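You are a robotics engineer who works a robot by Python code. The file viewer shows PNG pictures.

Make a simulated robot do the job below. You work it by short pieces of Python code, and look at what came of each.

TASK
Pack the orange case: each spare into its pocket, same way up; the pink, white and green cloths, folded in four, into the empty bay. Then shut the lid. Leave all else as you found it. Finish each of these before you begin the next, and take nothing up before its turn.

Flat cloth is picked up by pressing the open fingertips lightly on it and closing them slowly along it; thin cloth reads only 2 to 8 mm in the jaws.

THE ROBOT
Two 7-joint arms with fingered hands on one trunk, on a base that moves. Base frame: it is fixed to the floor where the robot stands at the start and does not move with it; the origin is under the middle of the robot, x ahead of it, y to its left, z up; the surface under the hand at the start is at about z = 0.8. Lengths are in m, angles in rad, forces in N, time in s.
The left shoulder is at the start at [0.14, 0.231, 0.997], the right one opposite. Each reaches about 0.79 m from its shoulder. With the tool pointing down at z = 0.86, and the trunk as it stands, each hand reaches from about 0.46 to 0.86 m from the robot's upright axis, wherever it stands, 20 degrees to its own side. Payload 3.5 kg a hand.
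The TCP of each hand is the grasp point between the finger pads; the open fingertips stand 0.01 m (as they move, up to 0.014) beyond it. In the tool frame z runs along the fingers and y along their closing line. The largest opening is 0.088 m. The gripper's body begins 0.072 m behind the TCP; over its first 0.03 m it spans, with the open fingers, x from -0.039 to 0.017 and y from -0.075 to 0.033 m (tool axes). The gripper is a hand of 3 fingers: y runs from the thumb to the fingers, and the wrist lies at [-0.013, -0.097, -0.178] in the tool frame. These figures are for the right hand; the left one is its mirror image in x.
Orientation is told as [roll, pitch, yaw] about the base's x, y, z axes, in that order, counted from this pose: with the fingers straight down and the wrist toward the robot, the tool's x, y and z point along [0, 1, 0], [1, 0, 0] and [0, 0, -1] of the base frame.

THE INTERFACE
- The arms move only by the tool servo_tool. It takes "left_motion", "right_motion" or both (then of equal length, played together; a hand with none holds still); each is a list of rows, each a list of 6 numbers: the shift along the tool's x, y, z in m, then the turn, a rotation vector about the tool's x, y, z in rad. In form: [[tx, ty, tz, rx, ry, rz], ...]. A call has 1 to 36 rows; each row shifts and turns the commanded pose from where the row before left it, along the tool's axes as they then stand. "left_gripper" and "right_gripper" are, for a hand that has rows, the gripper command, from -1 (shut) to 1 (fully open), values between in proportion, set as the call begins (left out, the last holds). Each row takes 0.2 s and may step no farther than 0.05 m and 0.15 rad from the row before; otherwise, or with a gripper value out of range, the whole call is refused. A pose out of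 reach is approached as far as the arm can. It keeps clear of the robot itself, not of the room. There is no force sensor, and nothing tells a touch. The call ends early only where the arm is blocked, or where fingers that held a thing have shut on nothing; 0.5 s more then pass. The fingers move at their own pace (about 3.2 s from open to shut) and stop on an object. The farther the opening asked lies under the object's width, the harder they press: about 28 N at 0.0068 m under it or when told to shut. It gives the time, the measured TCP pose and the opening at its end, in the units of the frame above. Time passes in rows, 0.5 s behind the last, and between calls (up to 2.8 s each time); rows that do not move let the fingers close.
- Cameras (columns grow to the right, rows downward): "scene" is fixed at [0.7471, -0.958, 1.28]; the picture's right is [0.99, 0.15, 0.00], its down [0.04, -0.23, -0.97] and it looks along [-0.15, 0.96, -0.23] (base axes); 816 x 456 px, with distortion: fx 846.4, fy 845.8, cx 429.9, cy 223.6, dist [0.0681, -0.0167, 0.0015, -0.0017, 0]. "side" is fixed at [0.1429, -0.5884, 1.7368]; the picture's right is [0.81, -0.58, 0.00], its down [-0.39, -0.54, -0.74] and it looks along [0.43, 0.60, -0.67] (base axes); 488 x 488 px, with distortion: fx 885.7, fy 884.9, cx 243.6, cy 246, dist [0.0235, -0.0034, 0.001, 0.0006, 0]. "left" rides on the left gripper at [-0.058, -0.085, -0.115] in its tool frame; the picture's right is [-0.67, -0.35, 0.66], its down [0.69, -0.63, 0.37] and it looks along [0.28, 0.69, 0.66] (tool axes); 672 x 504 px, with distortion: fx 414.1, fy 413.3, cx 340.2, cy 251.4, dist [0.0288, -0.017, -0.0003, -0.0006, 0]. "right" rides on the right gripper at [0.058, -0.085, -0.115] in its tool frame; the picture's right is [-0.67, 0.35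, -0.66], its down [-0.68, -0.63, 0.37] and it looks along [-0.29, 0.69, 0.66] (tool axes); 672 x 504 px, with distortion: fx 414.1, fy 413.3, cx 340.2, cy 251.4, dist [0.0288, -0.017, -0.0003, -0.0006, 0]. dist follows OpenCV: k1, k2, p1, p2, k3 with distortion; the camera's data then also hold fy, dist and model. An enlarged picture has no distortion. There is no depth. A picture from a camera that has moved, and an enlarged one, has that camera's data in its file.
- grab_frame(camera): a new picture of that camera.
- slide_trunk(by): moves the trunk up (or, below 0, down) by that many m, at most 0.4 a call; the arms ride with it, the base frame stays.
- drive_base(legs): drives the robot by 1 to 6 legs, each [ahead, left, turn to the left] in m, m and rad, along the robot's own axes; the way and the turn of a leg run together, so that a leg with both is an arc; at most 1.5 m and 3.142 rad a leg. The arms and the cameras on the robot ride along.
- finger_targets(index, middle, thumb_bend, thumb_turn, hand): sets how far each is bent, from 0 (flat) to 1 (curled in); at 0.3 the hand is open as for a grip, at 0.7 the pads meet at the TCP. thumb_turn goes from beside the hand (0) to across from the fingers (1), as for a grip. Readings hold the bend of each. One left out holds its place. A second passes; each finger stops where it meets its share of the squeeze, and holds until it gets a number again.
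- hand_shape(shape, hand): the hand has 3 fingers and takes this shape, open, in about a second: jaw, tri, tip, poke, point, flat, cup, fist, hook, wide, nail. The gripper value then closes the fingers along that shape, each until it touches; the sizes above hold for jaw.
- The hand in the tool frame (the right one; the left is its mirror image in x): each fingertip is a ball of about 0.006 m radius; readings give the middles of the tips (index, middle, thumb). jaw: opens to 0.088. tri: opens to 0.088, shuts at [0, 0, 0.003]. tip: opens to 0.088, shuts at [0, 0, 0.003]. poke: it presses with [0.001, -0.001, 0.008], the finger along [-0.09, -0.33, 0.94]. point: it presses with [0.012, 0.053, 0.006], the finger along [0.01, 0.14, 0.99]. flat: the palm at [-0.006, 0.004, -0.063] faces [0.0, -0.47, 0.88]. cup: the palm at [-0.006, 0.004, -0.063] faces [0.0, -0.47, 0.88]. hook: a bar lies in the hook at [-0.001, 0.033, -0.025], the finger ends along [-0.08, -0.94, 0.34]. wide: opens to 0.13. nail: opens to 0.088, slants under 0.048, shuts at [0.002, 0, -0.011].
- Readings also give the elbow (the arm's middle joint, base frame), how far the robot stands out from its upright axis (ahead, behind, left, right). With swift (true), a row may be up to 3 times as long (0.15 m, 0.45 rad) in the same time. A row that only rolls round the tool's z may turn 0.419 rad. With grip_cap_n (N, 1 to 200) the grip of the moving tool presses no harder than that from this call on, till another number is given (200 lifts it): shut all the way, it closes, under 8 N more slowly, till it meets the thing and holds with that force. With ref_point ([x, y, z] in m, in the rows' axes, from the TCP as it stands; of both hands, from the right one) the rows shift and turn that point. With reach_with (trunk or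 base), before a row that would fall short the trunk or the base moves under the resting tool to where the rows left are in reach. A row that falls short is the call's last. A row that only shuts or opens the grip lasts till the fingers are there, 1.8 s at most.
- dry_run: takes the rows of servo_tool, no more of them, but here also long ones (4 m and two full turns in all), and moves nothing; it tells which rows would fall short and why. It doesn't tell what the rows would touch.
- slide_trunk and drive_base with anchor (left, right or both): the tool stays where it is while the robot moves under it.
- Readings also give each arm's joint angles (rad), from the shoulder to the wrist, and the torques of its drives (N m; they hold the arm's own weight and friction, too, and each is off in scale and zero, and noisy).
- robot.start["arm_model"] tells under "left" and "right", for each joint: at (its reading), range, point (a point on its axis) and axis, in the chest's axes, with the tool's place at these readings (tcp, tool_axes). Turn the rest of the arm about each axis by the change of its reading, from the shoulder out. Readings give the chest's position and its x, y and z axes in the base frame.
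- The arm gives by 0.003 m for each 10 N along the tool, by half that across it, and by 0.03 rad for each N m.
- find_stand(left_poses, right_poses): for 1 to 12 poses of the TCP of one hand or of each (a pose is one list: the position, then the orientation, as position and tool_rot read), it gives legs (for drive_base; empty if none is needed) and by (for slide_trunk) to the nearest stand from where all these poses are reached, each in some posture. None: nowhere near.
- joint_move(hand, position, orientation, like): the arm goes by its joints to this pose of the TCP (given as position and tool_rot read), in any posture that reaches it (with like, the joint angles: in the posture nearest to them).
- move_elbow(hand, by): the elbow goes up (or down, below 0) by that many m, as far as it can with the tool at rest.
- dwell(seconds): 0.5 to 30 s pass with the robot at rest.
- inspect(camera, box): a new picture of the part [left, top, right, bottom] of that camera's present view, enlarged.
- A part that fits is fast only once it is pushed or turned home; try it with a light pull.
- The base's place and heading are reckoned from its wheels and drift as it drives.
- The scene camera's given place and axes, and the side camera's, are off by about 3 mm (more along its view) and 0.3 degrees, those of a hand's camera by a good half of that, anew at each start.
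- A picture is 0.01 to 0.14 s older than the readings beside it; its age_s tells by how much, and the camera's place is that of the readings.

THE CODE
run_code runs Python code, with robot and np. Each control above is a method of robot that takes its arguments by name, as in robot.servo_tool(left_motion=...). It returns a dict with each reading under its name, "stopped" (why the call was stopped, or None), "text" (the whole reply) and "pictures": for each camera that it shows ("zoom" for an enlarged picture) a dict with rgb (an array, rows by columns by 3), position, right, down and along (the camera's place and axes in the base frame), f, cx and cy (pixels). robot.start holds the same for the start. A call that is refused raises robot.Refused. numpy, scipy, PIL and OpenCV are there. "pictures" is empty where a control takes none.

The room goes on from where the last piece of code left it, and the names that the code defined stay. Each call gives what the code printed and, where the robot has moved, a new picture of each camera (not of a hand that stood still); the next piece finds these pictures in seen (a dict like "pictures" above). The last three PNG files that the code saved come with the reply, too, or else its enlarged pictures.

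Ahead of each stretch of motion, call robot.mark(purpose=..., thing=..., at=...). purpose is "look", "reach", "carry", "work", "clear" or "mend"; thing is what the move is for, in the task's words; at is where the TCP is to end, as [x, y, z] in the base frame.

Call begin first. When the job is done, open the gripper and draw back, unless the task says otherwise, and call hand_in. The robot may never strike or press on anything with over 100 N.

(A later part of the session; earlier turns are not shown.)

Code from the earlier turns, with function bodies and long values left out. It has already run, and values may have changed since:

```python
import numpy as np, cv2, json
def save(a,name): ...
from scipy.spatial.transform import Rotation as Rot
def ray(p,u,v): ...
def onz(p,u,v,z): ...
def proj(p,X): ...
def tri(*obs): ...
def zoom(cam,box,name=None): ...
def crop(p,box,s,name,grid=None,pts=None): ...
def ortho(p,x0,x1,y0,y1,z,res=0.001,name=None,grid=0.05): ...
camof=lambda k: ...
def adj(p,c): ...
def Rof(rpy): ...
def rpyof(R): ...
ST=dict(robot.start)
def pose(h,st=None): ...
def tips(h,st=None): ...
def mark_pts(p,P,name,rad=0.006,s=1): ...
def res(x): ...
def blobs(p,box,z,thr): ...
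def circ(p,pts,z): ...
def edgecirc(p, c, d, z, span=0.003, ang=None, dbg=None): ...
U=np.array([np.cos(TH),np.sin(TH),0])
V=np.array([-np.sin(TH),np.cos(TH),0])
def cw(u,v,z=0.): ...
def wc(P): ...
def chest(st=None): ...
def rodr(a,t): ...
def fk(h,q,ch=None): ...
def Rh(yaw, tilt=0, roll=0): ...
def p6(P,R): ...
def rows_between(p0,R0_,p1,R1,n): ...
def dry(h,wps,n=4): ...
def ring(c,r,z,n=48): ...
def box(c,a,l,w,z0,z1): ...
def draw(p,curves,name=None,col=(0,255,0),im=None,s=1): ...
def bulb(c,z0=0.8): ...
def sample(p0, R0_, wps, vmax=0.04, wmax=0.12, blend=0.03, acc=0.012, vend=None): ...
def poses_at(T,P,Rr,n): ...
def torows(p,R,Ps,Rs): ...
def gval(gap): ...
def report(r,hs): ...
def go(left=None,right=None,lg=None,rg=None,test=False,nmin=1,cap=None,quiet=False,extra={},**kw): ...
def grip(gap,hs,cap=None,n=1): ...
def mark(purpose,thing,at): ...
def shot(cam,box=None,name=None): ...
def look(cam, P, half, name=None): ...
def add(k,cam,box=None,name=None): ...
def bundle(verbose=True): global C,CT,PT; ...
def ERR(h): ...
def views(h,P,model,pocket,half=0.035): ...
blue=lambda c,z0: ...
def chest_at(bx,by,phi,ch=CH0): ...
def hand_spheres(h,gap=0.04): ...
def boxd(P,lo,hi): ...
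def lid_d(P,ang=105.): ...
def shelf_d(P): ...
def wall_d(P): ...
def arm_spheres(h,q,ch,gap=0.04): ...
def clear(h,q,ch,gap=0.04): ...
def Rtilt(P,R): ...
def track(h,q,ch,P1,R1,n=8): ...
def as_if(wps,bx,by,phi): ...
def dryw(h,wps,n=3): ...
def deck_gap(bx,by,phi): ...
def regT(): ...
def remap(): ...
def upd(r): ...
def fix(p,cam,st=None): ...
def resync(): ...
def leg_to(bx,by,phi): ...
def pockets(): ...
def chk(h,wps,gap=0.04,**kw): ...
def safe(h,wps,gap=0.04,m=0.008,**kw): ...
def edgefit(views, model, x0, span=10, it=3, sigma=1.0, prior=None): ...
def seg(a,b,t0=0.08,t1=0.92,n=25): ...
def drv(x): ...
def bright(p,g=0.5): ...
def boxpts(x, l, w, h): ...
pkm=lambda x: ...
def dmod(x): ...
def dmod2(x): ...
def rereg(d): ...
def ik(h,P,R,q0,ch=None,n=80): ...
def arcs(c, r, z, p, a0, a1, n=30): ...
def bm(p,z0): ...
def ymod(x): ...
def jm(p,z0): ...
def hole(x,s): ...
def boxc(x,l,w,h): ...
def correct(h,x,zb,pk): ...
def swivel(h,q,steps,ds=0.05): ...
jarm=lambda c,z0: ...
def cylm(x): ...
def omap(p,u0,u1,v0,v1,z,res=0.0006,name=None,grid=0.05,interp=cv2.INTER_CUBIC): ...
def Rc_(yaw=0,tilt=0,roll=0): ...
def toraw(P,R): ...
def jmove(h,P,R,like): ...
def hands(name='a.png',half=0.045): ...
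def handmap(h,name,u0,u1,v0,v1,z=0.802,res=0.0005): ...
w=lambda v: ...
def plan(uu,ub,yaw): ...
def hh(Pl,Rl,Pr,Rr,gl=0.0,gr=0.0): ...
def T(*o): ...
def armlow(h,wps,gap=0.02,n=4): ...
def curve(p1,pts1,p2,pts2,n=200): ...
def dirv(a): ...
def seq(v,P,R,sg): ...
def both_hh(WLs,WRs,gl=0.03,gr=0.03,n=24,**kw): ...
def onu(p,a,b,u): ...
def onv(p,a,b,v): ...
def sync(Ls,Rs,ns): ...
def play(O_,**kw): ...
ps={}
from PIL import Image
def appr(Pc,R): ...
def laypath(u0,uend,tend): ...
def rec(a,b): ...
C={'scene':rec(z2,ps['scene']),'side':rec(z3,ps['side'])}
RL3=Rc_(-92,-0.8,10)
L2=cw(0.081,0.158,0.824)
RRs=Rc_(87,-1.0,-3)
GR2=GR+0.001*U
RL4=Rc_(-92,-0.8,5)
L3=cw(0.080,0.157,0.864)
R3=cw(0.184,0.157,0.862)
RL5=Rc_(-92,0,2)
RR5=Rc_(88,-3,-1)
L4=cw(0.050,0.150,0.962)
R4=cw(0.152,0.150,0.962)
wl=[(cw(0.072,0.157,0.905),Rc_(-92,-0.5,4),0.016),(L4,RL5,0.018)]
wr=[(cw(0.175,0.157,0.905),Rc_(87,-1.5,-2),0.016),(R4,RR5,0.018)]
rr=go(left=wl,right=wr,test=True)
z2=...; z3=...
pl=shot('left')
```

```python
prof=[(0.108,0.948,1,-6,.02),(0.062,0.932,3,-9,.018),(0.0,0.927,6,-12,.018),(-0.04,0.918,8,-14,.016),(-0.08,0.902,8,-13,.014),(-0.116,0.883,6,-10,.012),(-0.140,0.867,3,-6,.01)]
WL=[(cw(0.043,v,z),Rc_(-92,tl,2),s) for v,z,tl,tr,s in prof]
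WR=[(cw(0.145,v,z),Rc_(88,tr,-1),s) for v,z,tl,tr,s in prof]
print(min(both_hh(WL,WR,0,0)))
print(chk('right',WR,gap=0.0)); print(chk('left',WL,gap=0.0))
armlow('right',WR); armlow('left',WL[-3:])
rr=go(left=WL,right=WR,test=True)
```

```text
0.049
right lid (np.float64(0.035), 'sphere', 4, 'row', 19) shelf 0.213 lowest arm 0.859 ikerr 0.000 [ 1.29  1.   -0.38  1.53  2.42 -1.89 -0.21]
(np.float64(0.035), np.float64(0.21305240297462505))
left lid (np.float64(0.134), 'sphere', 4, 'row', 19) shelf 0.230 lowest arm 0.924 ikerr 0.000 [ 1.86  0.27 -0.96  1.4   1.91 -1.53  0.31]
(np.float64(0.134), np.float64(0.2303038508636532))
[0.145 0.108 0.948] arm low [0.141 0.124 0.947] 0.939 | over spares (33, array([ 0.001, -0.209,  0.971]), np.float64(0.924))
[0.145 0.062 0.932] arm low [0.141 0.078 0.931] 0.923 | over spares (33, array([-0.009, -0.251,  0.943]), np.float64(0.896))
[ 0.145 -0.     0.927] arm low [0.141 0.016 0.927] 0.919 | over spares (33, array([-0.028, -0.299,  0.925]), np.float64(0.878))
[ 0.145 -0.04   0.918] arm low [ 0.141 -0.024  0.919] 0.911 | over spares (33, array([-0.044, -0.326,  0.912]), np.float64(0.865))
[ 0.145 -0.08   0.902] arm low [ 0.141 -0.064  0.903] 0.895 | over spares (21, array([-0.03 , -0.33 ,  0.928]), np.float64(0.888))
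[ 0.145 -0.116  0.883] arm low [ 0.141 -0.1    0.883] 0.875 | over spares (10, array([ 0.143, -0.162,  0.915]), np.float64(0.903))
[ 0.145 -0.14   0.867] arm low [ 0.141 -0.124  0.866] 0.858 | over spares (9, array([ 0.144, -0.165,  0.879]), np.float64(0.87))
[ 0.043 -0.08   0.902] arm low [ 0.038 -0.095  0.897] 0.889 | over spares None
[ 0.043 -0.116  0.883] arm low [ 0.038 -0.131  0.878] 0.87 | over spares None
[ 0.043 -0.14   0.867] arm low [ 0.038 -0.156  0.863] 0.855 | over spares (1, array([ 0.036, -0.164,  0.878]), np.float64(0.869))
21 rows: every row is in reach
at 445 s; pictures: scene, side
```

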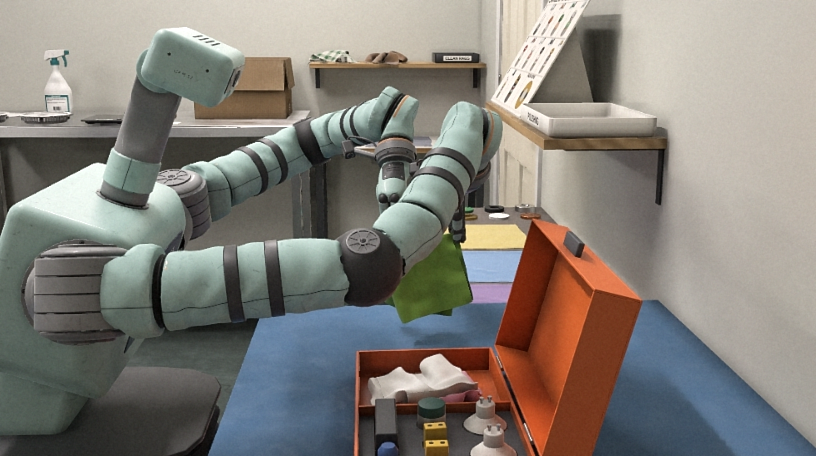

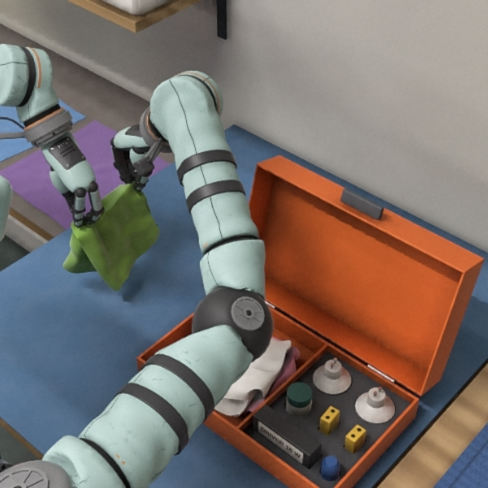

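```python
mark('carry','green cloth',WR[-1][0])
r=go(left=WL[:5],right=WR[:5])
print('elbow',wc(np.array(r['right_elbow'])))
z3=look('side',cw(0.10,-0.05,0.86),0.14,'z3.png')
z2=look('scene',cw(0.10,-0.05,0.86),0.11,'z2.png')
```

```text
left [0.5439 0.0526 0.9011] rpy [  1.9   7.7 -79. ] err mm [ 1.3 -0.2 -0.9] gap 0.0 q [ 2.16  0.55 -1.3   1.54  2.23 -1.3   0.22]
right [0.643  0.0757 0.9012] rpy [ -0.8 -13.  101.2] err mm [ 1.1 -0.1 -0.8] gap 0.0019 q [ 1.39  0.96 -0.46  1.57  2.4  -1.7  -0.19]
elbow [-0.06130098 -0.3646564   0.924     ]
at 450 s; pictures: scene, right, left, side, z3.png, z2.png
```

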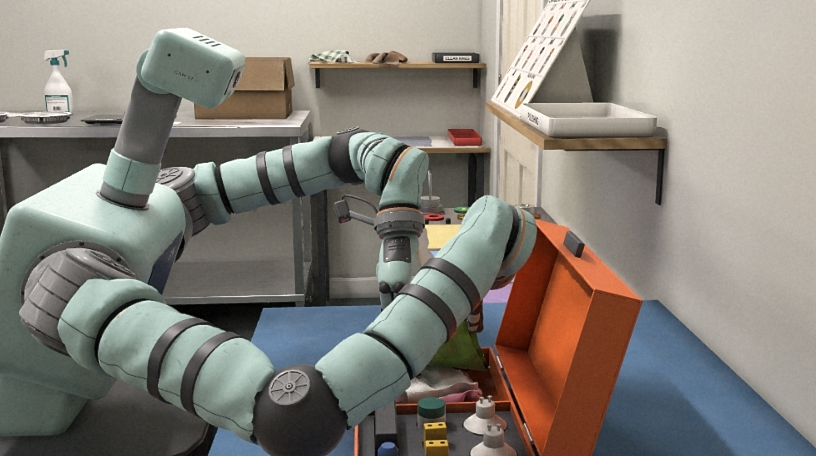

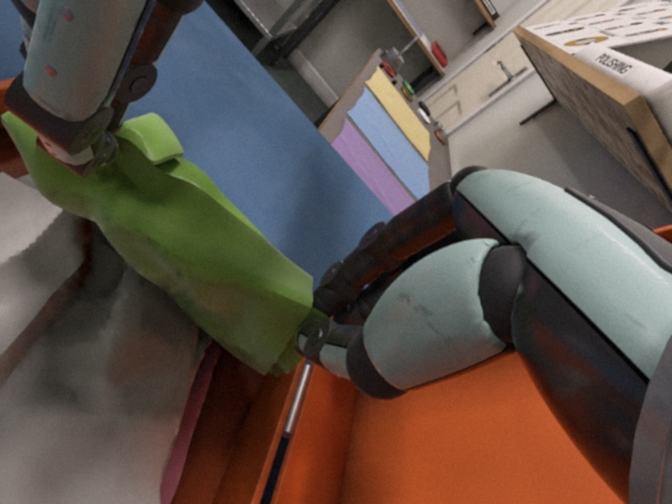

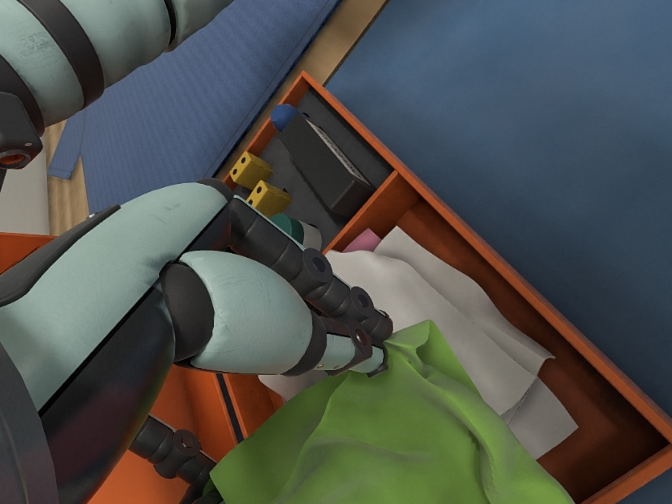

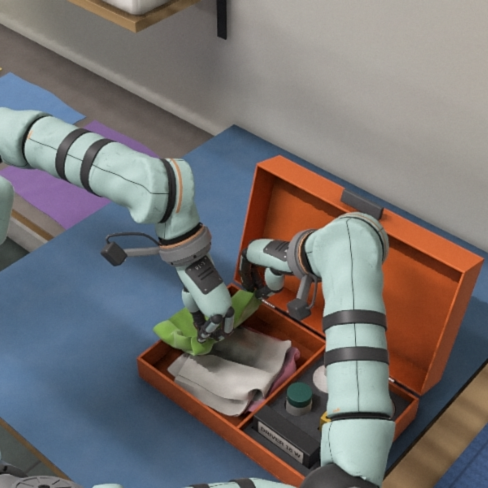

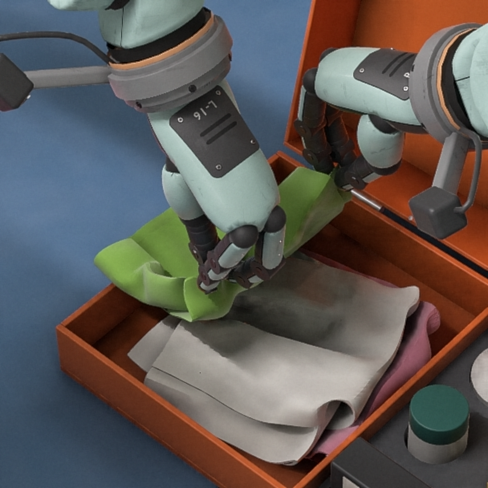

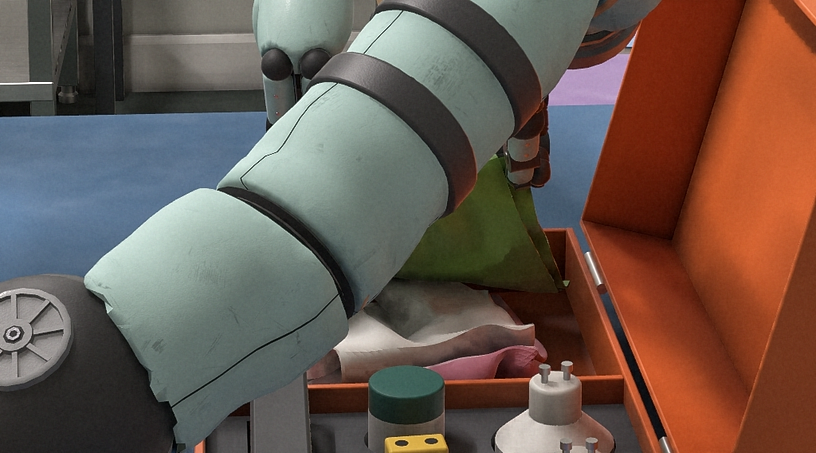

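```python
r=go(left=WL[5:],right=WR[5:])
print('elbow',wc(np.array(r['right_elbow'])))
z3=look('side',cw(0.10,-0.08,0.85),0.14,'z3.png')
z2=look('scene',cw(0.10,-0.08,0.85),0.11,'z2.png')
```

```text
left [ 0.5579 -0.0053  0.8664] rpy [  1.9   3.1 -79.1] err mm [ 1.8  0.3 -0.6] gap 0.0 q [ 2.11  0.39 -1.32  1.41  2.11 -1.16  0.16]
right [0.6573 0.0172 0.8662] rpy [ -1.1  -6.1 101.2] err mm [ 1.9 -0.1 -0.8] gap 0.0019 q [ 1.32  1.06 -0.47  1.55  2.43 -1.8  -0.26]
elbow [-0.08049137 -0.38998877  0.924     ]
at 451 s; pictures: scene, right, left, side, z3.png, z2.png
```

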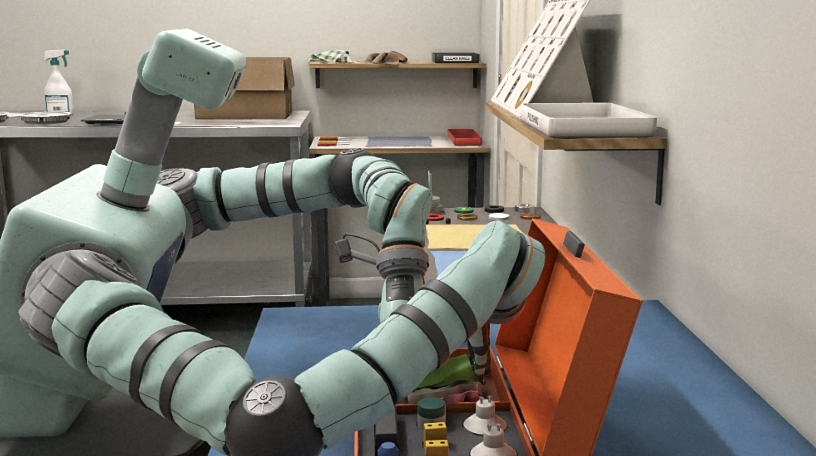

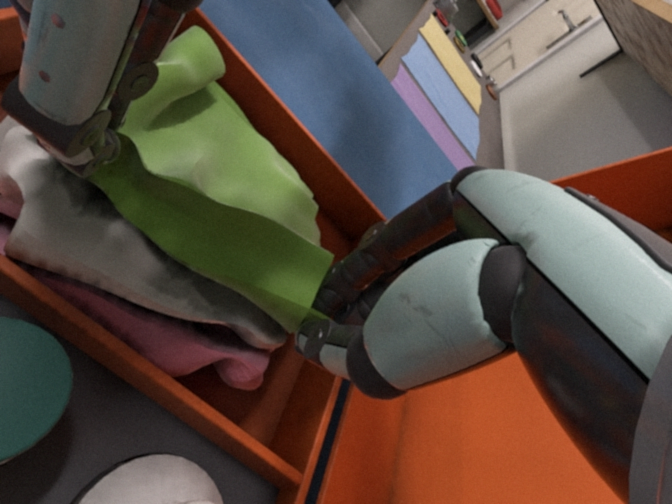

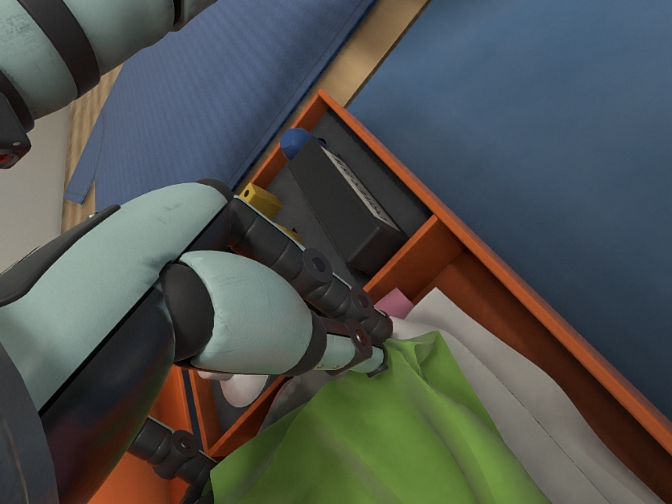

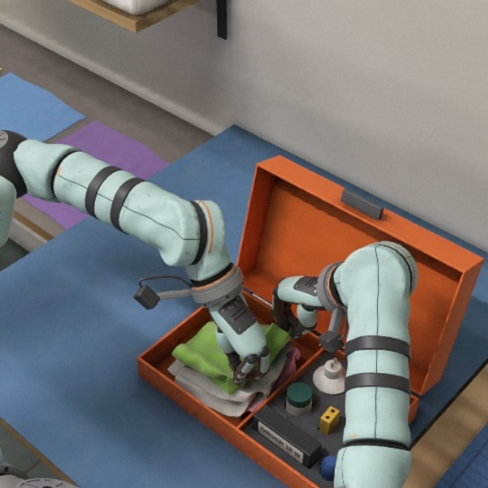

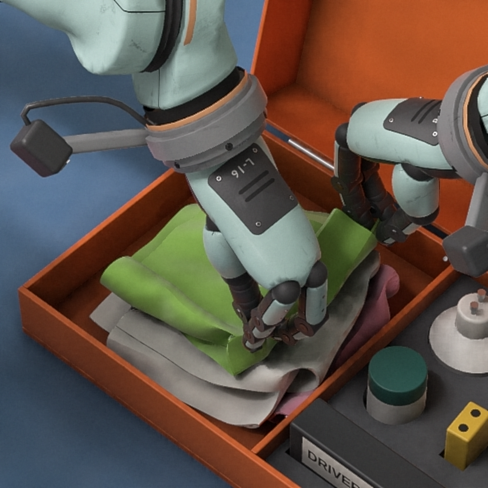

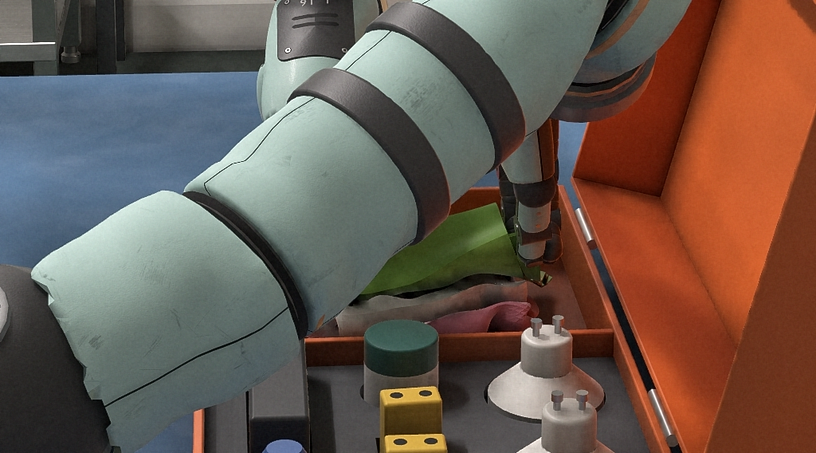

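```python
L6=cw(0.043,-0.145,0.8605); R6=cw(0.145,-0.145,0.8595)
RL6=Rc_(-92,3,2); RR6=Rc_(88,-6,-1)
print(chk('right',[(R6,RR6),(R6+[0,0,0.07]-0.015*U,RR6)],gap=0.03))
mark('carry','green cloth',R6)
r=go(left=[(L6,RL6,0.005)],right=[(R6,RR6,0.005)])
mark('clear','green cloth',R6+[0,0,0.07])
r=go(left=[(L6,RL6)],right=[(R6,RR6)],lg=0.026,rg=0.028,cap=15,nmin=3)
L7=L6+[0,0,0.075]; R7=R6+[0,0,0.075]-0.005*U
r=go(left=[(L6+[0,0,0.03],RL6,0.012),(L7,RL6,0.02)],right=[(R6+[0,0,0.03]+0.003*U,RR6,0.012),(R7,RR6,0.02)])
z3=look('side',cw(0.10,-0.08,0.85),0.14,'z3.png')
z2=look('scene',cw(0.10,-0.08,0.85),0.11,'z2.png')
```

```text
right lid (np.float64(0.035), 'sphere', 4, 'row', 0) shelf 0.467 lowest arm 0.874 ikerr 0.000 [ 1.44  1.12 -0.46  1.55  2.57 -1.9  -0.13]
(np.float64(0.035), np.float64(0.4670107891793576))
left [ 0.5582 -0.0106  0.8597] rpy [  1.8   3.1 -79.1] err mm [ 1.  -0.1 -0.8] gap 0.0 q [ 2.1   0.37 -1.32  1.4   2.1  -1.15  0.16]
right [0.6581 0.0125 0.859 ] rpy [ -1.1  -6.1 101.2] err mm [ 1.5  0.  -0.5] gap 0.0019 q [ 1.3   1.06 -0.46  1.55  2.43 -1.79 -0.28]
left [ 0.5585 -0.0108  0.8598] rpy [  1.8   3.1 -79.1] err mm [ 1.3 -0.3 -0.7] gap 0.027 q [ 2.1   0.37 -1.32  1.4   2.1  -1.15  0.16]
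right [0.6583 0.0128 0.8582] rpy [ -1.1  -6.1 101.2] err mm [ 1.7  0.3 -1.3] gap 0.0254 q [ 1.3   1.06 -0.46  1.55  2.43 -1.79 -0.28]
left [ 0.5585 -0.0105  0.9344] rpy [  1.8   3.1 -79.1] err mm [ 1.3 -0.  -1.1] gap 0.0267 q [ 2.23  0.39 -1.27  1.31  2.28 -1.28  0.16]
right [0.6525 0.0115 0.9338] rpy [ -1.1  -6.  101.2] err mm [ 0.8  0.2 -0.7] gap 0.0257 q [ 1.48  1.12 -0.5   1.52  2.57 -1.89 -0.15]
at 455 s; pictures: scene, right, left, side, z3.png, z2.png
```

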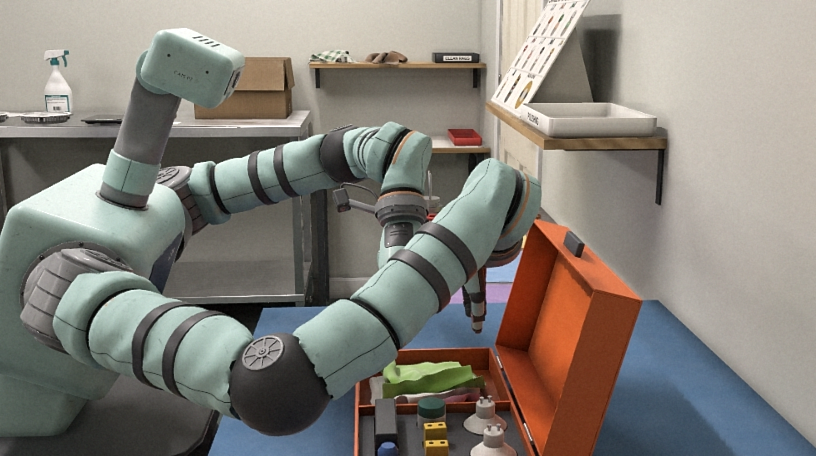

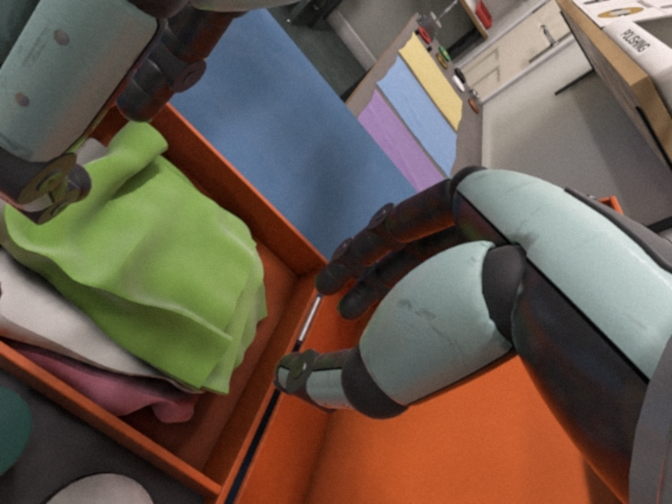

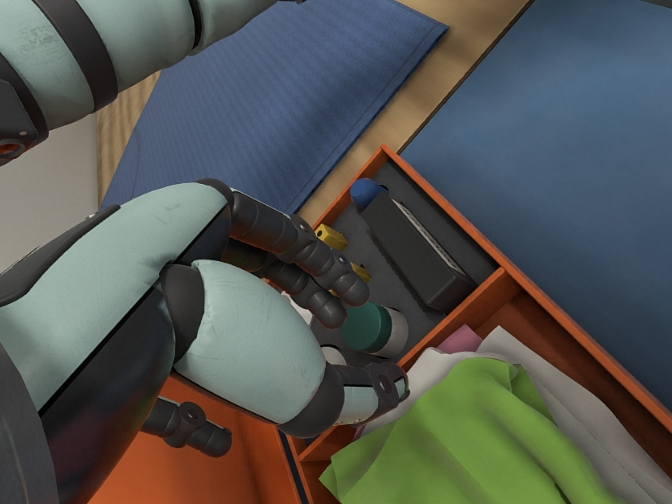

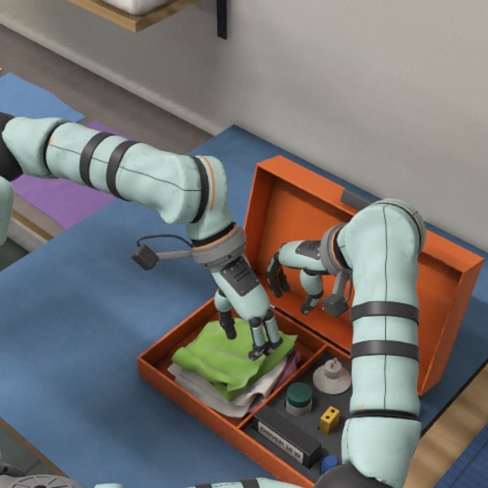

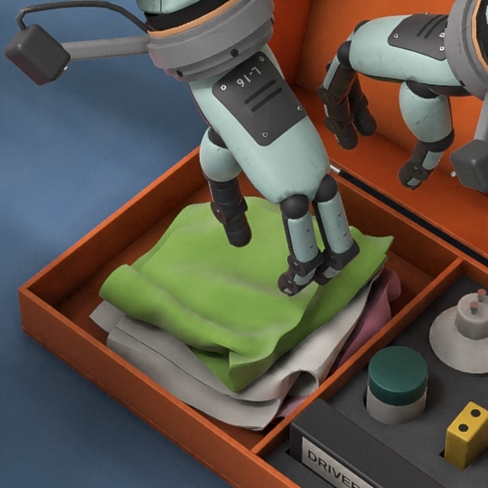

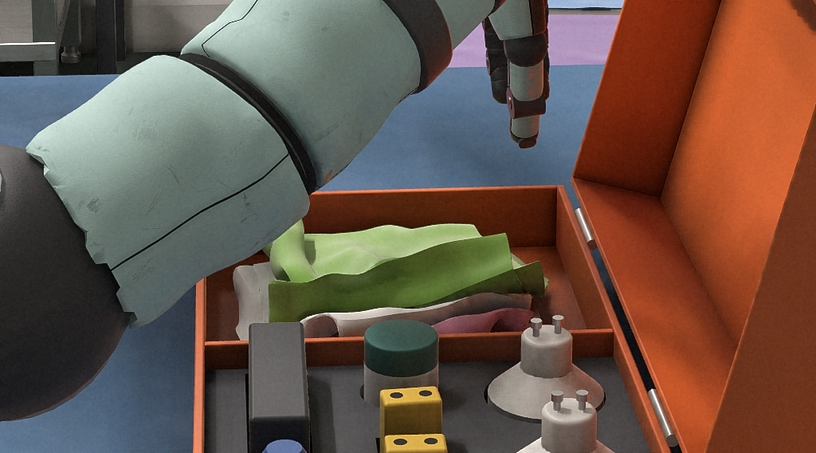

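```python
pr=shot('right'); pl=shot('left')
print('loop far end',T((z2,505,234),(pr,229,341)))
print('inner fold far end',T((z2,541,263),(pr,228,393)),T((z2,541,263),(z3,393,236)))
print('near fold corner',T((z2,269,282),(z3,230,352)))
print('crease left end',T((z2,300,222),(z3,122,266)))
zr=shot('right',[0,100,330,440],'z1.png')
zl=shot('left',[300,300,640,504],'z2.png')
handmap('right','m_right.png',-0.02,0.21,-0.2,0.02,z=0.85)
```

```text
loop far end (array([ 0.1386, -0.1287,  0.8654]), array([0.002, 0.002]))
inner fold far end (array([ 0.1534, -0.1459,  0.858 ]), array([0.0016, 0.0016])) (array([ 0.1554, -0.1441,  0.8582]), array([0.0003, 0.0003]))
near fold corner (array([ 0.0343, -0.1268,  0.8477]), array([0.0035, 0.0035]))
crease left end (array([ 0.0501, -0.0293,  0.8348]), array([0.0012, 0.0012]))
at 455 s; pictures: z1.png, z2.png, m_right.png
```

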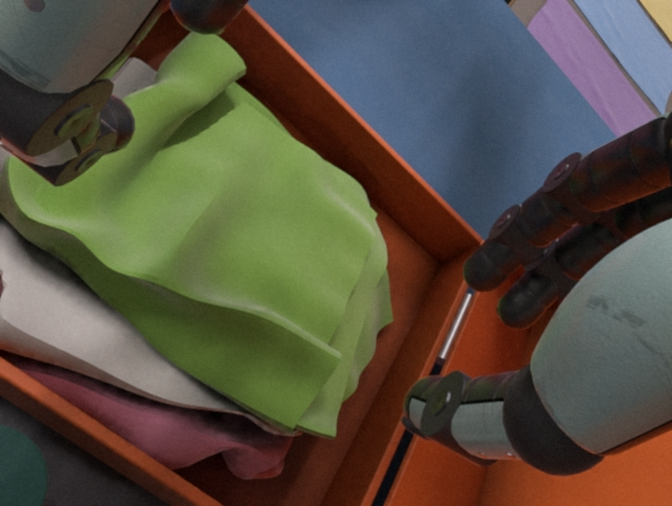

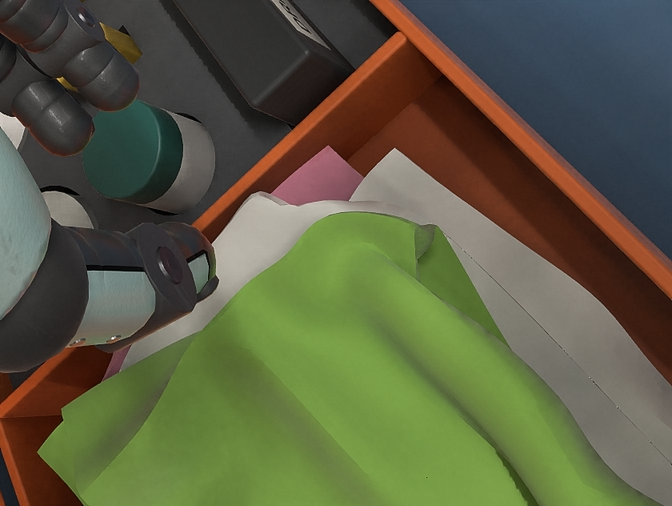

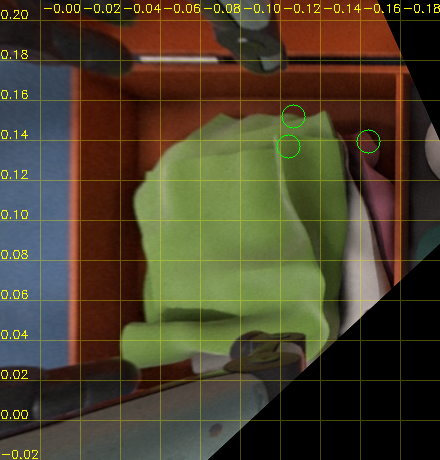

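```python
sc=adj(ps['scene'],C['scene']); sd=adj(ps['side'],C['side'])
def crop(p,P,w,name,k=8):
    x,y=proj(p,P)[0]; x0,y0=int(x-w),int(y-w)
    im=Image.fromarray(p['rgb']).crop((x0,y0,x0+2*w,y0+2*w)).resize((2*w*k,2*w*k),Image.BICUBIC); im.save(name); return x0,y0
print(crop(sc,cw(0.268,-0.16,1.025),40,'z1.png'))
print(crop(sd,cw(0.268,-0.16,1.025),40,'z2.png'))
import inspect as _ins
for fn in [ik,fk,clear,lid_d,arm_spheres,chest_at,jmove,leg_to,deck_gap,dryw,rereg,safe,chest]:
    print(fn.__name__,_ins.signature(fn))
```

```text
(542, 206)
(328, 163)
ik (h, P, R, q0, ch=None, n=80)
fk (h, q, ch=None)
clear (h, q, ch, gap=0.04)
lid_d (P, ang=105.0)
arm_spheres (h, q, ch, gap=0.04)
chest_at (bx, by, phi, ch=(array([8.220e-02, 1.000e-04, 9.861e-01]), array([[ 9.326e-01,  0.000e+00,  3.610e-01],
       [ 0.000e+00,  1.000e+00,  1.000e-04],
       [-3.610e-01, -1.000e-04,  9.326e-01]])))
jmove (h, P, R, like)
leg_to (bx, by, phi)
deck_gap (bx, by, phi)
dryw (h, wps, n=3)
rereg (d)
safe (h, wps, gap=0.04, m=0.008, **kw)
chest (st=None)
at 455 s; pictures: z1.png, z2.png
```

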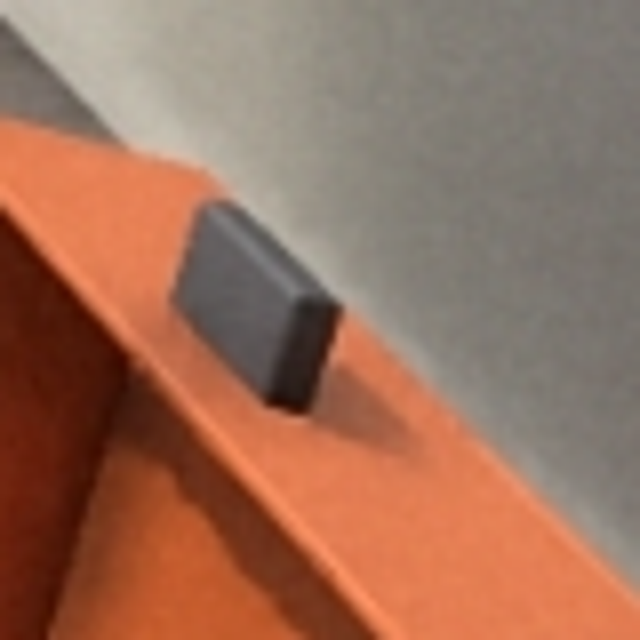

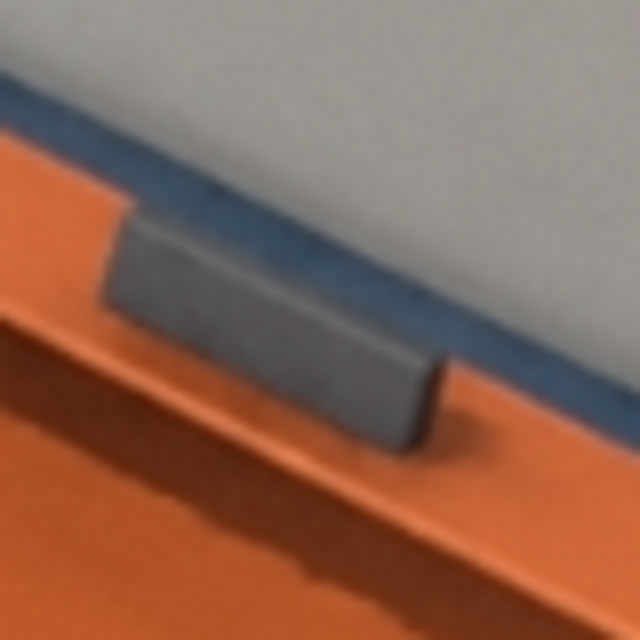

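```python
def S1(x,y): return (sc,542+(x+0.5)/8-0.5,206+(y+0.5)/8-0.5)
def S2(x,y): return (sd,328+(x+0.5)/8-0.5,163+(y+0.5)/8-0.5)
tb={}
tb['near_base_R']=T(S1(270,403),S2(405,456))
tb['near_top_R']=T(S1(300,295),S2(432,368))
tb['far_top_R']=T(S1(344,305),S2(450,356))
tb['near_base_L']=T(S1(172,302),S2(102,302))
tb['near_top_L']=T(S1(200,203),S2(128,218))
for k,v in tb.items(): print(k,v)
print(onv(*S1(306,416),-0.19), onv(*S1(270,403),-0.19), onv(*S1(300,295),-0.19), onv(*S1(344,305),-0.19))
# lid corners
print('rim corner L',T((sc,534,219),(sd,257,164)),'outer L',T((sc,567,227),(sd,279,155)))
print('rim corner R',T((sc,596,291),(sd,464,272)),'outer R',T((sc,642,300),(sd,483,258)))
z2=look('scene',cw(0.192,-0.16,0.84),0.06,'z2.png')
z3=look('side',cw(0.192,-0.16,0.84),0.12,'z3.png')
```

```text
near_base_R (array([ 0.2538, -0.1858,  1.0209]), array([0.0002, 0.0002]))
near_top_R (array([ 0.2574, -0.1864,  1.037 ]), array([0.0001, 0.0001]))
far_top_R (array([ 0.2639, -0.1855,  1.0351]), array([0.0001, 0.0001]))
near_base_L (array([ 0.2531, -0.1275,  1.0209]), array([0.0002, 0.0002]))
near_top_L (array([ 0.2565, -0.1286,  1.0366]), array([0.0002, 0.0002]))
[ 0.2579 -0.19    1.02  ] [ 0.2526 -0.19    1.022 ] [ 0.2563 -0.19    1.0379] [ 0.2627 -0.19    1.0363]
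rim corner L (array([0.2427, 0.0035, 1.0208]), array([0.0007, 0.0007])) outer L (array([0.2893, 0.0037, 1.0092]), array([0.0001, 0.0001]))
rim corner R (array([ 0.2429, -0.3148,  1.0203]), array([0., 0.])) outer R (array([ 0.2901, -0.3147,  1.0097]), array([0., 0.]))
at 455 s; pictures: z2.png, z3.png
```

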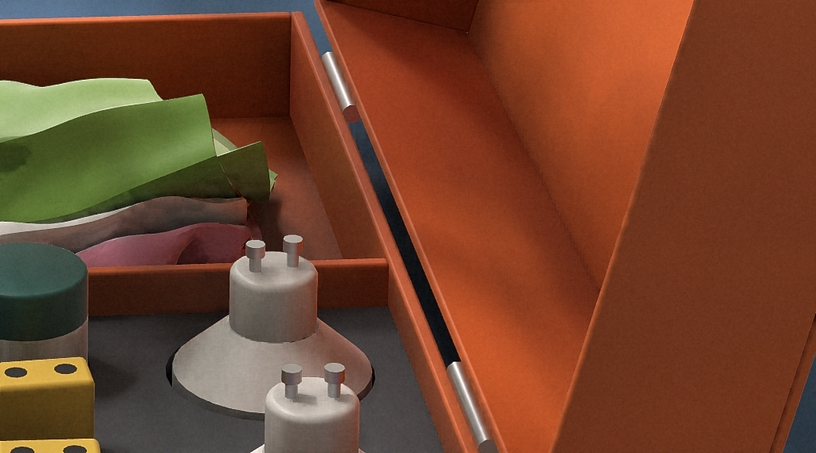

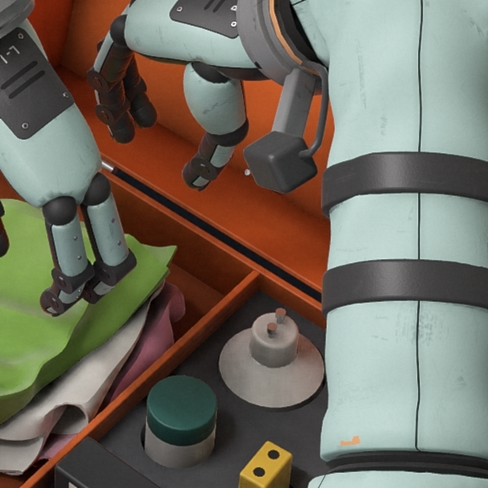

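```python
print('hinge',T((z2,350,114),(z3,112,169)))
print(onv(z2,350,114,-0.087),onv(z2,328,56,-0.04),onv(z2,455,367,-0.227))
HU,HZ=0.1925,0.8375
def lidpt(th,a,n):
    t=np.radians(th); return np.array([HU-a*np.cos(t)+n*np.sin(t), HZ+a*np.sin(t)+n*np.cos(t)])
def lidco(th,u,z):
    t=np.radians(th); d=np.array([u-HU,z-HZ]); return np.array([d@[-np.cos(t),np.sin(t)], d@[np.sin(t),np.cos(t)]])
for nm,p in [('rim',(0.2428,1.0205)),('outer',(0.2897,1.0095)),('tab base',(0.2535,1.0209)),('tab top near',(0.257,1.0368)),('tab top far',(0.2639,1.0351))]:
    print(nm,lidco(105,*p).round(4))
def lidpose(th,t,a=0.2015,n=0.0145,yaw=0,v=-0.157):
    u,z=lidpt(th,a,n); return cw(u,v,z),Rc_(yaw,t)
sched=[(105,3),(90,-5),(75,-15),(60,-27),(45,-36),(30,-42),(15,-47),(0,-50)]
poses=[lidpose(*s) for s in sched]
ch=chest(); print(wc(ch[0]))
q=np.array(ST['right_joints']) if 'right_joints' in ST else None
print([k for k in ST.keys()])
```

```text
hinge (array([ 0.1898, -0.0756,  0.8372]), array([0.0005, 0.0005]))
[ 0.1876 -0.087   0.8417] [ 0.1887 -0.04    0.84  ] [ 0.1916 -0.227   0.8339]
rim [0.1898 0.0012]
outer [0.1913 0.0494]
tab base [0.1929 0.0115]
tab top near [0.2092 0.0107]
tab top far [0.2093 0.0178]
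[-0.35832564  0.04811877  0.9853    ]
['stopped', 'text', 'time_s', 'left_position', 'left_tool_rot', 'left_finger_gap', 'left_shape', 'left_bend', 'left_fingertips', 'left_joint angles', 'left_joint torques', 'left_elbow', 'right_position', 'right_tool_rot', 'right_finger_gap', 'right_shape', 'right_bend', 'right_fingertips', 'right_joint angles', 'right_joint torques', 'right_elbow', 'trunk travel left (down, up)', 'robot x, y, heading', 'stands out', 'chest position', 'chest axes', 'pictures', 'arm_model', "right joints allow a turn about the tool's z of", 'right hand out of reach, approached as far as the arm can', "left joints allow a turn about the tool's z of", 'stopped in row 4 (left hand)', 'stopped in row 5 (left hand)']
at 455 s; pictures: none, as the robot has not moved
```

```python
HU,HZ=0.191,0.838
print(ST['robot x, y, heading'],ST['trunk travel left (down, up)'],ST['right_joint angles'])
poses=[lidpose(*s) for s in sched]
bx,by,phi=ST['robot x, y, heading']
o=ik('right',poses[0][0],poses[0][1],np.array([1.9,1.0,-1.0,1.2,1.5,-1.5,1.5]),chest()); print(o)
def rpy(R):
    R0=np.array([[0,1,0],[1,0,0],[0,0,-1]]).T
    return Rot.from_matrix(R@R0.T).as_euler('xyz')
print(rpy(pose('right')[1]),ST['right_tool_rot'])
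fs=robot.find_stand(right_poses=[list(P)+list(rpy(R)) for P,R in poses])
print(fs['text'])
print([ (j['range']) for j in robot.start['arm_model']['right']['joints']] if 'joints' in robot.start['arm_model']['right'] else robot.start['arm_model']['right'])
```

```text
[np.float64(0.04073385413883918), np.float64(0.0678797533937146), np.float64(0.223)] [-0.081, 0.373] [1.478, 1.115, -0.501, 1.517, 2.574, -1.887, -0.154]
(array([ 2.06554537,  1.00517917, -1.01128329,  1.20547279,  1.92856601,
       -1.91971697,  1.25071037]), np.float64(3.6627767770739487e-07))
[-0.019 -0.105  1.766] [np.float64(-0.019000000000000128), np.float64(-0.10499999999999976), np.float64(1.7660000000000002)]
legs: [[0.075, -0.075, 0.0]]
by: 0.2
{'at': [2.36248, 1.38265, -1.11509, 2.11813, -2.17677, 2.1019, -2.57209], 'range': [[-1.15192, 2.96706], [-0.40143, 2.56563], [-2.56563, 2.56563], [0.03491, 2.51327], [-2.86234, 2.86234], [-2.86234, 2.86234], [-3.00197, 3.00197]], 'point': [[0.0353, -0.1731, 0.0], [0.0491, -0.2304, 0.0326], [0.0787, -0.2977, 0.0851], [0.1545, -0.4357, 0.2282], [0.1695, -0.3571, 0.2811], [0.1764, -0.1721, 0.3404], [0.2232, -0.1721, 0.3115]], 'axis': [[-0.0013, -0.9554, 0.2955], [0.7146, -0.2076, -0.668], [0.3269, -0.7452, 0.5813], [-0.9138, -0.0925, 0.3954], [0.0355, 0.9518, 0.3048], [0.1806, 0.7299, -0.6593], [0.851, 0.0003, -0.5253]], 'slides': [False, False, False, False, False, False, False], 'tcp': [0.3313, -0.1593, 0.2099], 'tool_axes': [[0.0003, 1.0, 0.001], [0.9316, -0.0006, 0.3635], [0.3635, 0.0009, -0.9316]]}
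at 455 s; pictures: scene, side
```

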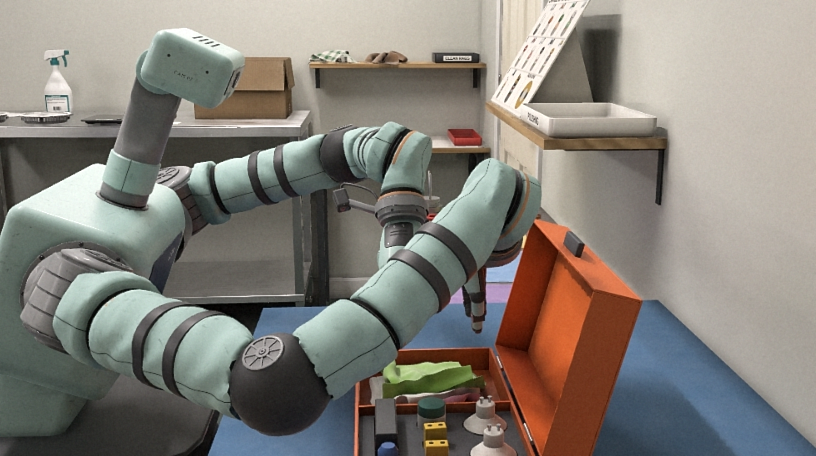

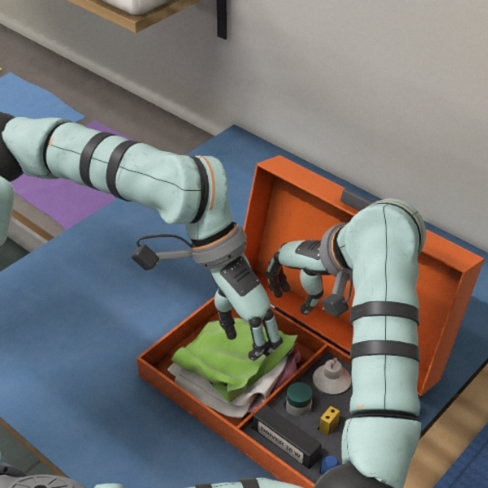

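```python
RNG=np.array(robot.start['arm_model']['right']['range'])
sp=arm_spheres('right',np.array(ST['right_joint angles']),chest()); print(type(sp),len(sp),sp[0] if not isinstance(sp,tuple) else [np.shape(s) for s in sp])
print(chest()[0],chest_at(bx,by,phi)[0])
ths=np.arange(105,-1,-7.5); tts=np.interp(-ths,[-s[0] for s in sched],[s[1] for s in sched])
def swing(back,left,dphi=0,q0=None,verbose=False):
    b=np.array([bx,by,0])-back*U+left*V
    ch_=chest_at(b[0],b[1],phi+dphi)
    q=np.array([1.9,1.0,-1.0,1.2,1.5,-1.5,1.5]) if q0 is None else q0
    out=[]
    for th,t in zip(ths,tts):
        P,R=lidpose(th,t); q,e=ik('right',P,R,q,ch_); out.append((th,e,q.copy()))
        if verbose: print(th,round(e,4),q.round(2))
    return out,ch_
for back in (0,0.05,0.1,0.15,0.2):
    for left in (0,-0.08,0.08):
        out,ch_=swing(back,left)
        Q=np.array([o[2] for o in out]); print(back,left,'maxerr %.4f'%max(o[1] for o in out),'margin',np.minimum(Q-RNG[:,0],RNG[:,1]-Q).min(0).round(2),'end',Q[-1].round(2))
```

```text
<class 'tuple'> 2 [(34, 3), (34,)]
[0.12273385 0.08737975 0.9853    ] [0.12087633 0.08615633 0.9861    ]
0 0 maxerr 0.1075 margin [0.89 0.02 1.55 0.02 0.94 0.02 0.88] end [-0.26 -0.38 -0.18  2.49  0.73 -0.24 -0.95]
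0 -0.08 maxerr 0.0932 margin [0.8  0.02 1.26 0.02 0.88 0.02 0.02] end [-0.26 -0.38 -0.71  2.49 -0.95 -0.52  0.45]
0 0.08 maxerr 0.1046 margin [0.02 0.02 1.6  0.02 0.92 0.98 0.02] end [-1.13  2.02  0.56  2.49 -0.54 -1.66  2.93]
0.05 0 maxerr 0.0740 margin [0.86 0.02 1.57 0.02 1.05 0.35 1.04] end [ 0.09 -0.38 -0.02  2.49  0.28 -0.64 -0.31]
0.05 -0.08 maxerr 0.0394 margin [0.79 0.02 1.4  0.02 1.09 0.58 0.71] end [ 0.07 -0.38 -0.46  2.49 -0.45 -0.82  0.22]
0.05 0.08 maxerr 0.0521 margin [0.02 0.02 1.58 0.02 1.03 1.05 0.02] end [-1.13  2.04  0.82  2.49 -0.24 -1.52  2.72]
0.1 0 maxerr 0.0270 margin [0.78 0.37 1.76 0.02 1.26 0.86 1.1 ] end [ 0.36 -0.03  0.    2.49  0.16 -1.08  0.32]
0.1 -0.08 maxerr 0.0196 margin [0.76 0.02 1.47 0.02 1.22 0.69 0.72] end [ 0.36 -0.21 -0.28  2.48 -0.16 -1.14  0.36]
0.1 0.08 maxerr 0.0187 margin [0.83 0.74 1.8  0.02 1.23 1.04 1.08] end [ 0.21  1.    0.    2.49  0.12 -1.04  1.37]
0.15 0 maxerr 0.0537 margin [0.79 0.98 1.67 0.08 1.38 1.12 1.15] end [ 0.84  1.15 -0.67  2.42  0.16 -1.53  1.85]
0.15 -0.08 maxerr 0.0582 margin [0.73 0.84 1.61 0.13 1.37 0.9  0.97] end [ 1.12  0.94 -0.96  2.36  0.24 -1.87  1.98]
0.15 0.08 maxerr 0.0563 margin [0.83 1.09 1.72 0.12 1.38 1.14 1.32] end [ 0.44  1.22 -0.23  2.37  0.1  -1.13  1.66]
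0.2 0 maxerr 0.0927 margin [0.81 0.98 1.59 0.26 1.38 1.31 1.18] end [ 0.95  1.13 -0.72  2.24  0.15 -1.41  1.82]
0.2 -0.08 maxerr 0.0978 margin [0.72 0.82 1.55 0.17 1.4  1.11 1.03] end [ 1.21  0.95 -0.98  2.19  0.23 -1.7   1.97]
0.2 0.08 maxerr 0.0951 margin [0.8  1.06 1.64 0.16 1.39 1.33 1.37] end [ 0.63  1.2  -0.35  2.2   0.11 -1.07  1.64]
at 455 s; pictures: none, as the robot has not moved
```

```python
def chb(back,left,dphi=0):
    b=np.array([bx,by,0])-back*U+left*V
    return chest_at(b[0],b[1],phi+dphi)
for back in (0.06,0.08,0.10,0.12):
    s=''
    for t in (5,0,-5,-10):
        P,R=lidpose(105,t); q,e=ik('right',P,R,np.array([2.0,1.0,-1.0,1.0,1.9,-1.9,1.2]),chb(back,0.0)); s+=' | t%d e%.3f q4 %.2f'%(t,e,q[3])
    print('start',back,s)
for back in (0.06,0.08,0.10,0.12,0.14):
    for left in (0,0.08):
        s=''
        for t in (-35,-40,-45,-50):
            P,R=lidpose(0,t,a=0.197,n=0.016); q,e=ik('right',P,R,np.array([0.84,1.15,-0.67,2.3,0.16,-1.53,1.85]),chb(back,left)); s+=' | t%d e%.3f q4 %.2f'%(t,e,q[3])
        print('end',back,left,s)
```

```text
start 0.06  | t5 e0.000 q4 0.58 | t0 e0.000 q4 0.82 | t-5 e0.000 q4 0.99 | t-10 e0.000 q4 1.13
start 0.08  | t5 e0.006 q4 0.08 | t0 e0.000 q4 0.57 | t-5 e0.000 q4 0.81 | t-10 e0.000 q4 0.98
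start 0.1  | t5 e0.022 q4 0.05 | t0 e0.007 q4 0.07 | t-5 e0.000 q4 0.56 | t-10 e0.000 q4 0.80
start 0.12  | t5 e0.036 q4 0.05 | t0 e0.022 q4 0.05 | t-5 e0.008 q4 0.07 | t-10 e0.000 q4 0.53
end 0.06 0  | t-35 e0.053 q4 2.49 | t-40 e0.057 q4 2.49 | t-45 e0.054 q4 2.49 | t-50 e0.047 q4 2.49
end 0.06 0.08  | t-35 e0.019 q4 2.49 | t-40 e0.022 q4 2.49 | t-45 e0.021 q4 2.49 | t-50 e0.035 q4 2.49
end 0.08 0  | t-35 e0.035 q4 2.49 | t-40 e0.038 q4 2.49 | t-45 e0.037 q4 2.49 | t-50 e0.032 q4 2.49
end 0.08 0.08  | t-35 e0.002 q4 2.49 | t-40 e0.005 q4 2.49 | t-45 e0.025 q4 2.49 | t-50 e0.022 q4 2.49
end 0.1 0  | t-35 e0.016 q4 2.49 | t-40 e0.019 q4 2.49 | t-45 e0.019 q4 2.49 | t-50 e0.016 q4 2.49
end 0.1 0.08  | t-35 e0.006 q4 2.49 | t-40 e0.009 q4 2.49 | t-45 e0.009 q4 2.49 | t-50 e0.007 q4 2.49
end 0.12 0  | t-35 e0.000 q4 2.49 | t-40 e0.000 q4 2.49 | t-45 e0.001 q4 2.49 | t-50 e0.000 q4 2.49
end 0.12 0.08  | t-35 e0.000 q4 2.46 | t-40 e0.000 q4 2.47 | t-45 e0.000 q4 2.48 | t-50 e0.000 q4 2.47
end 0.14 0  | t-35 e0.000 q4 2.43 | t-40 e0.000 q4 2.44 | t-45 e0.000 q4 2.44 | t-50 e0.000 q4 2.44
end 0.14 0.08  | t-35 e0.000 q4 2.39 | t-40 e0.000 q4 2.41 | t-45 e0.000 q4 2.41 | t-50 e0.000 q4 2.40
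at 455 s; pictures: none, as the robot has not moved
```

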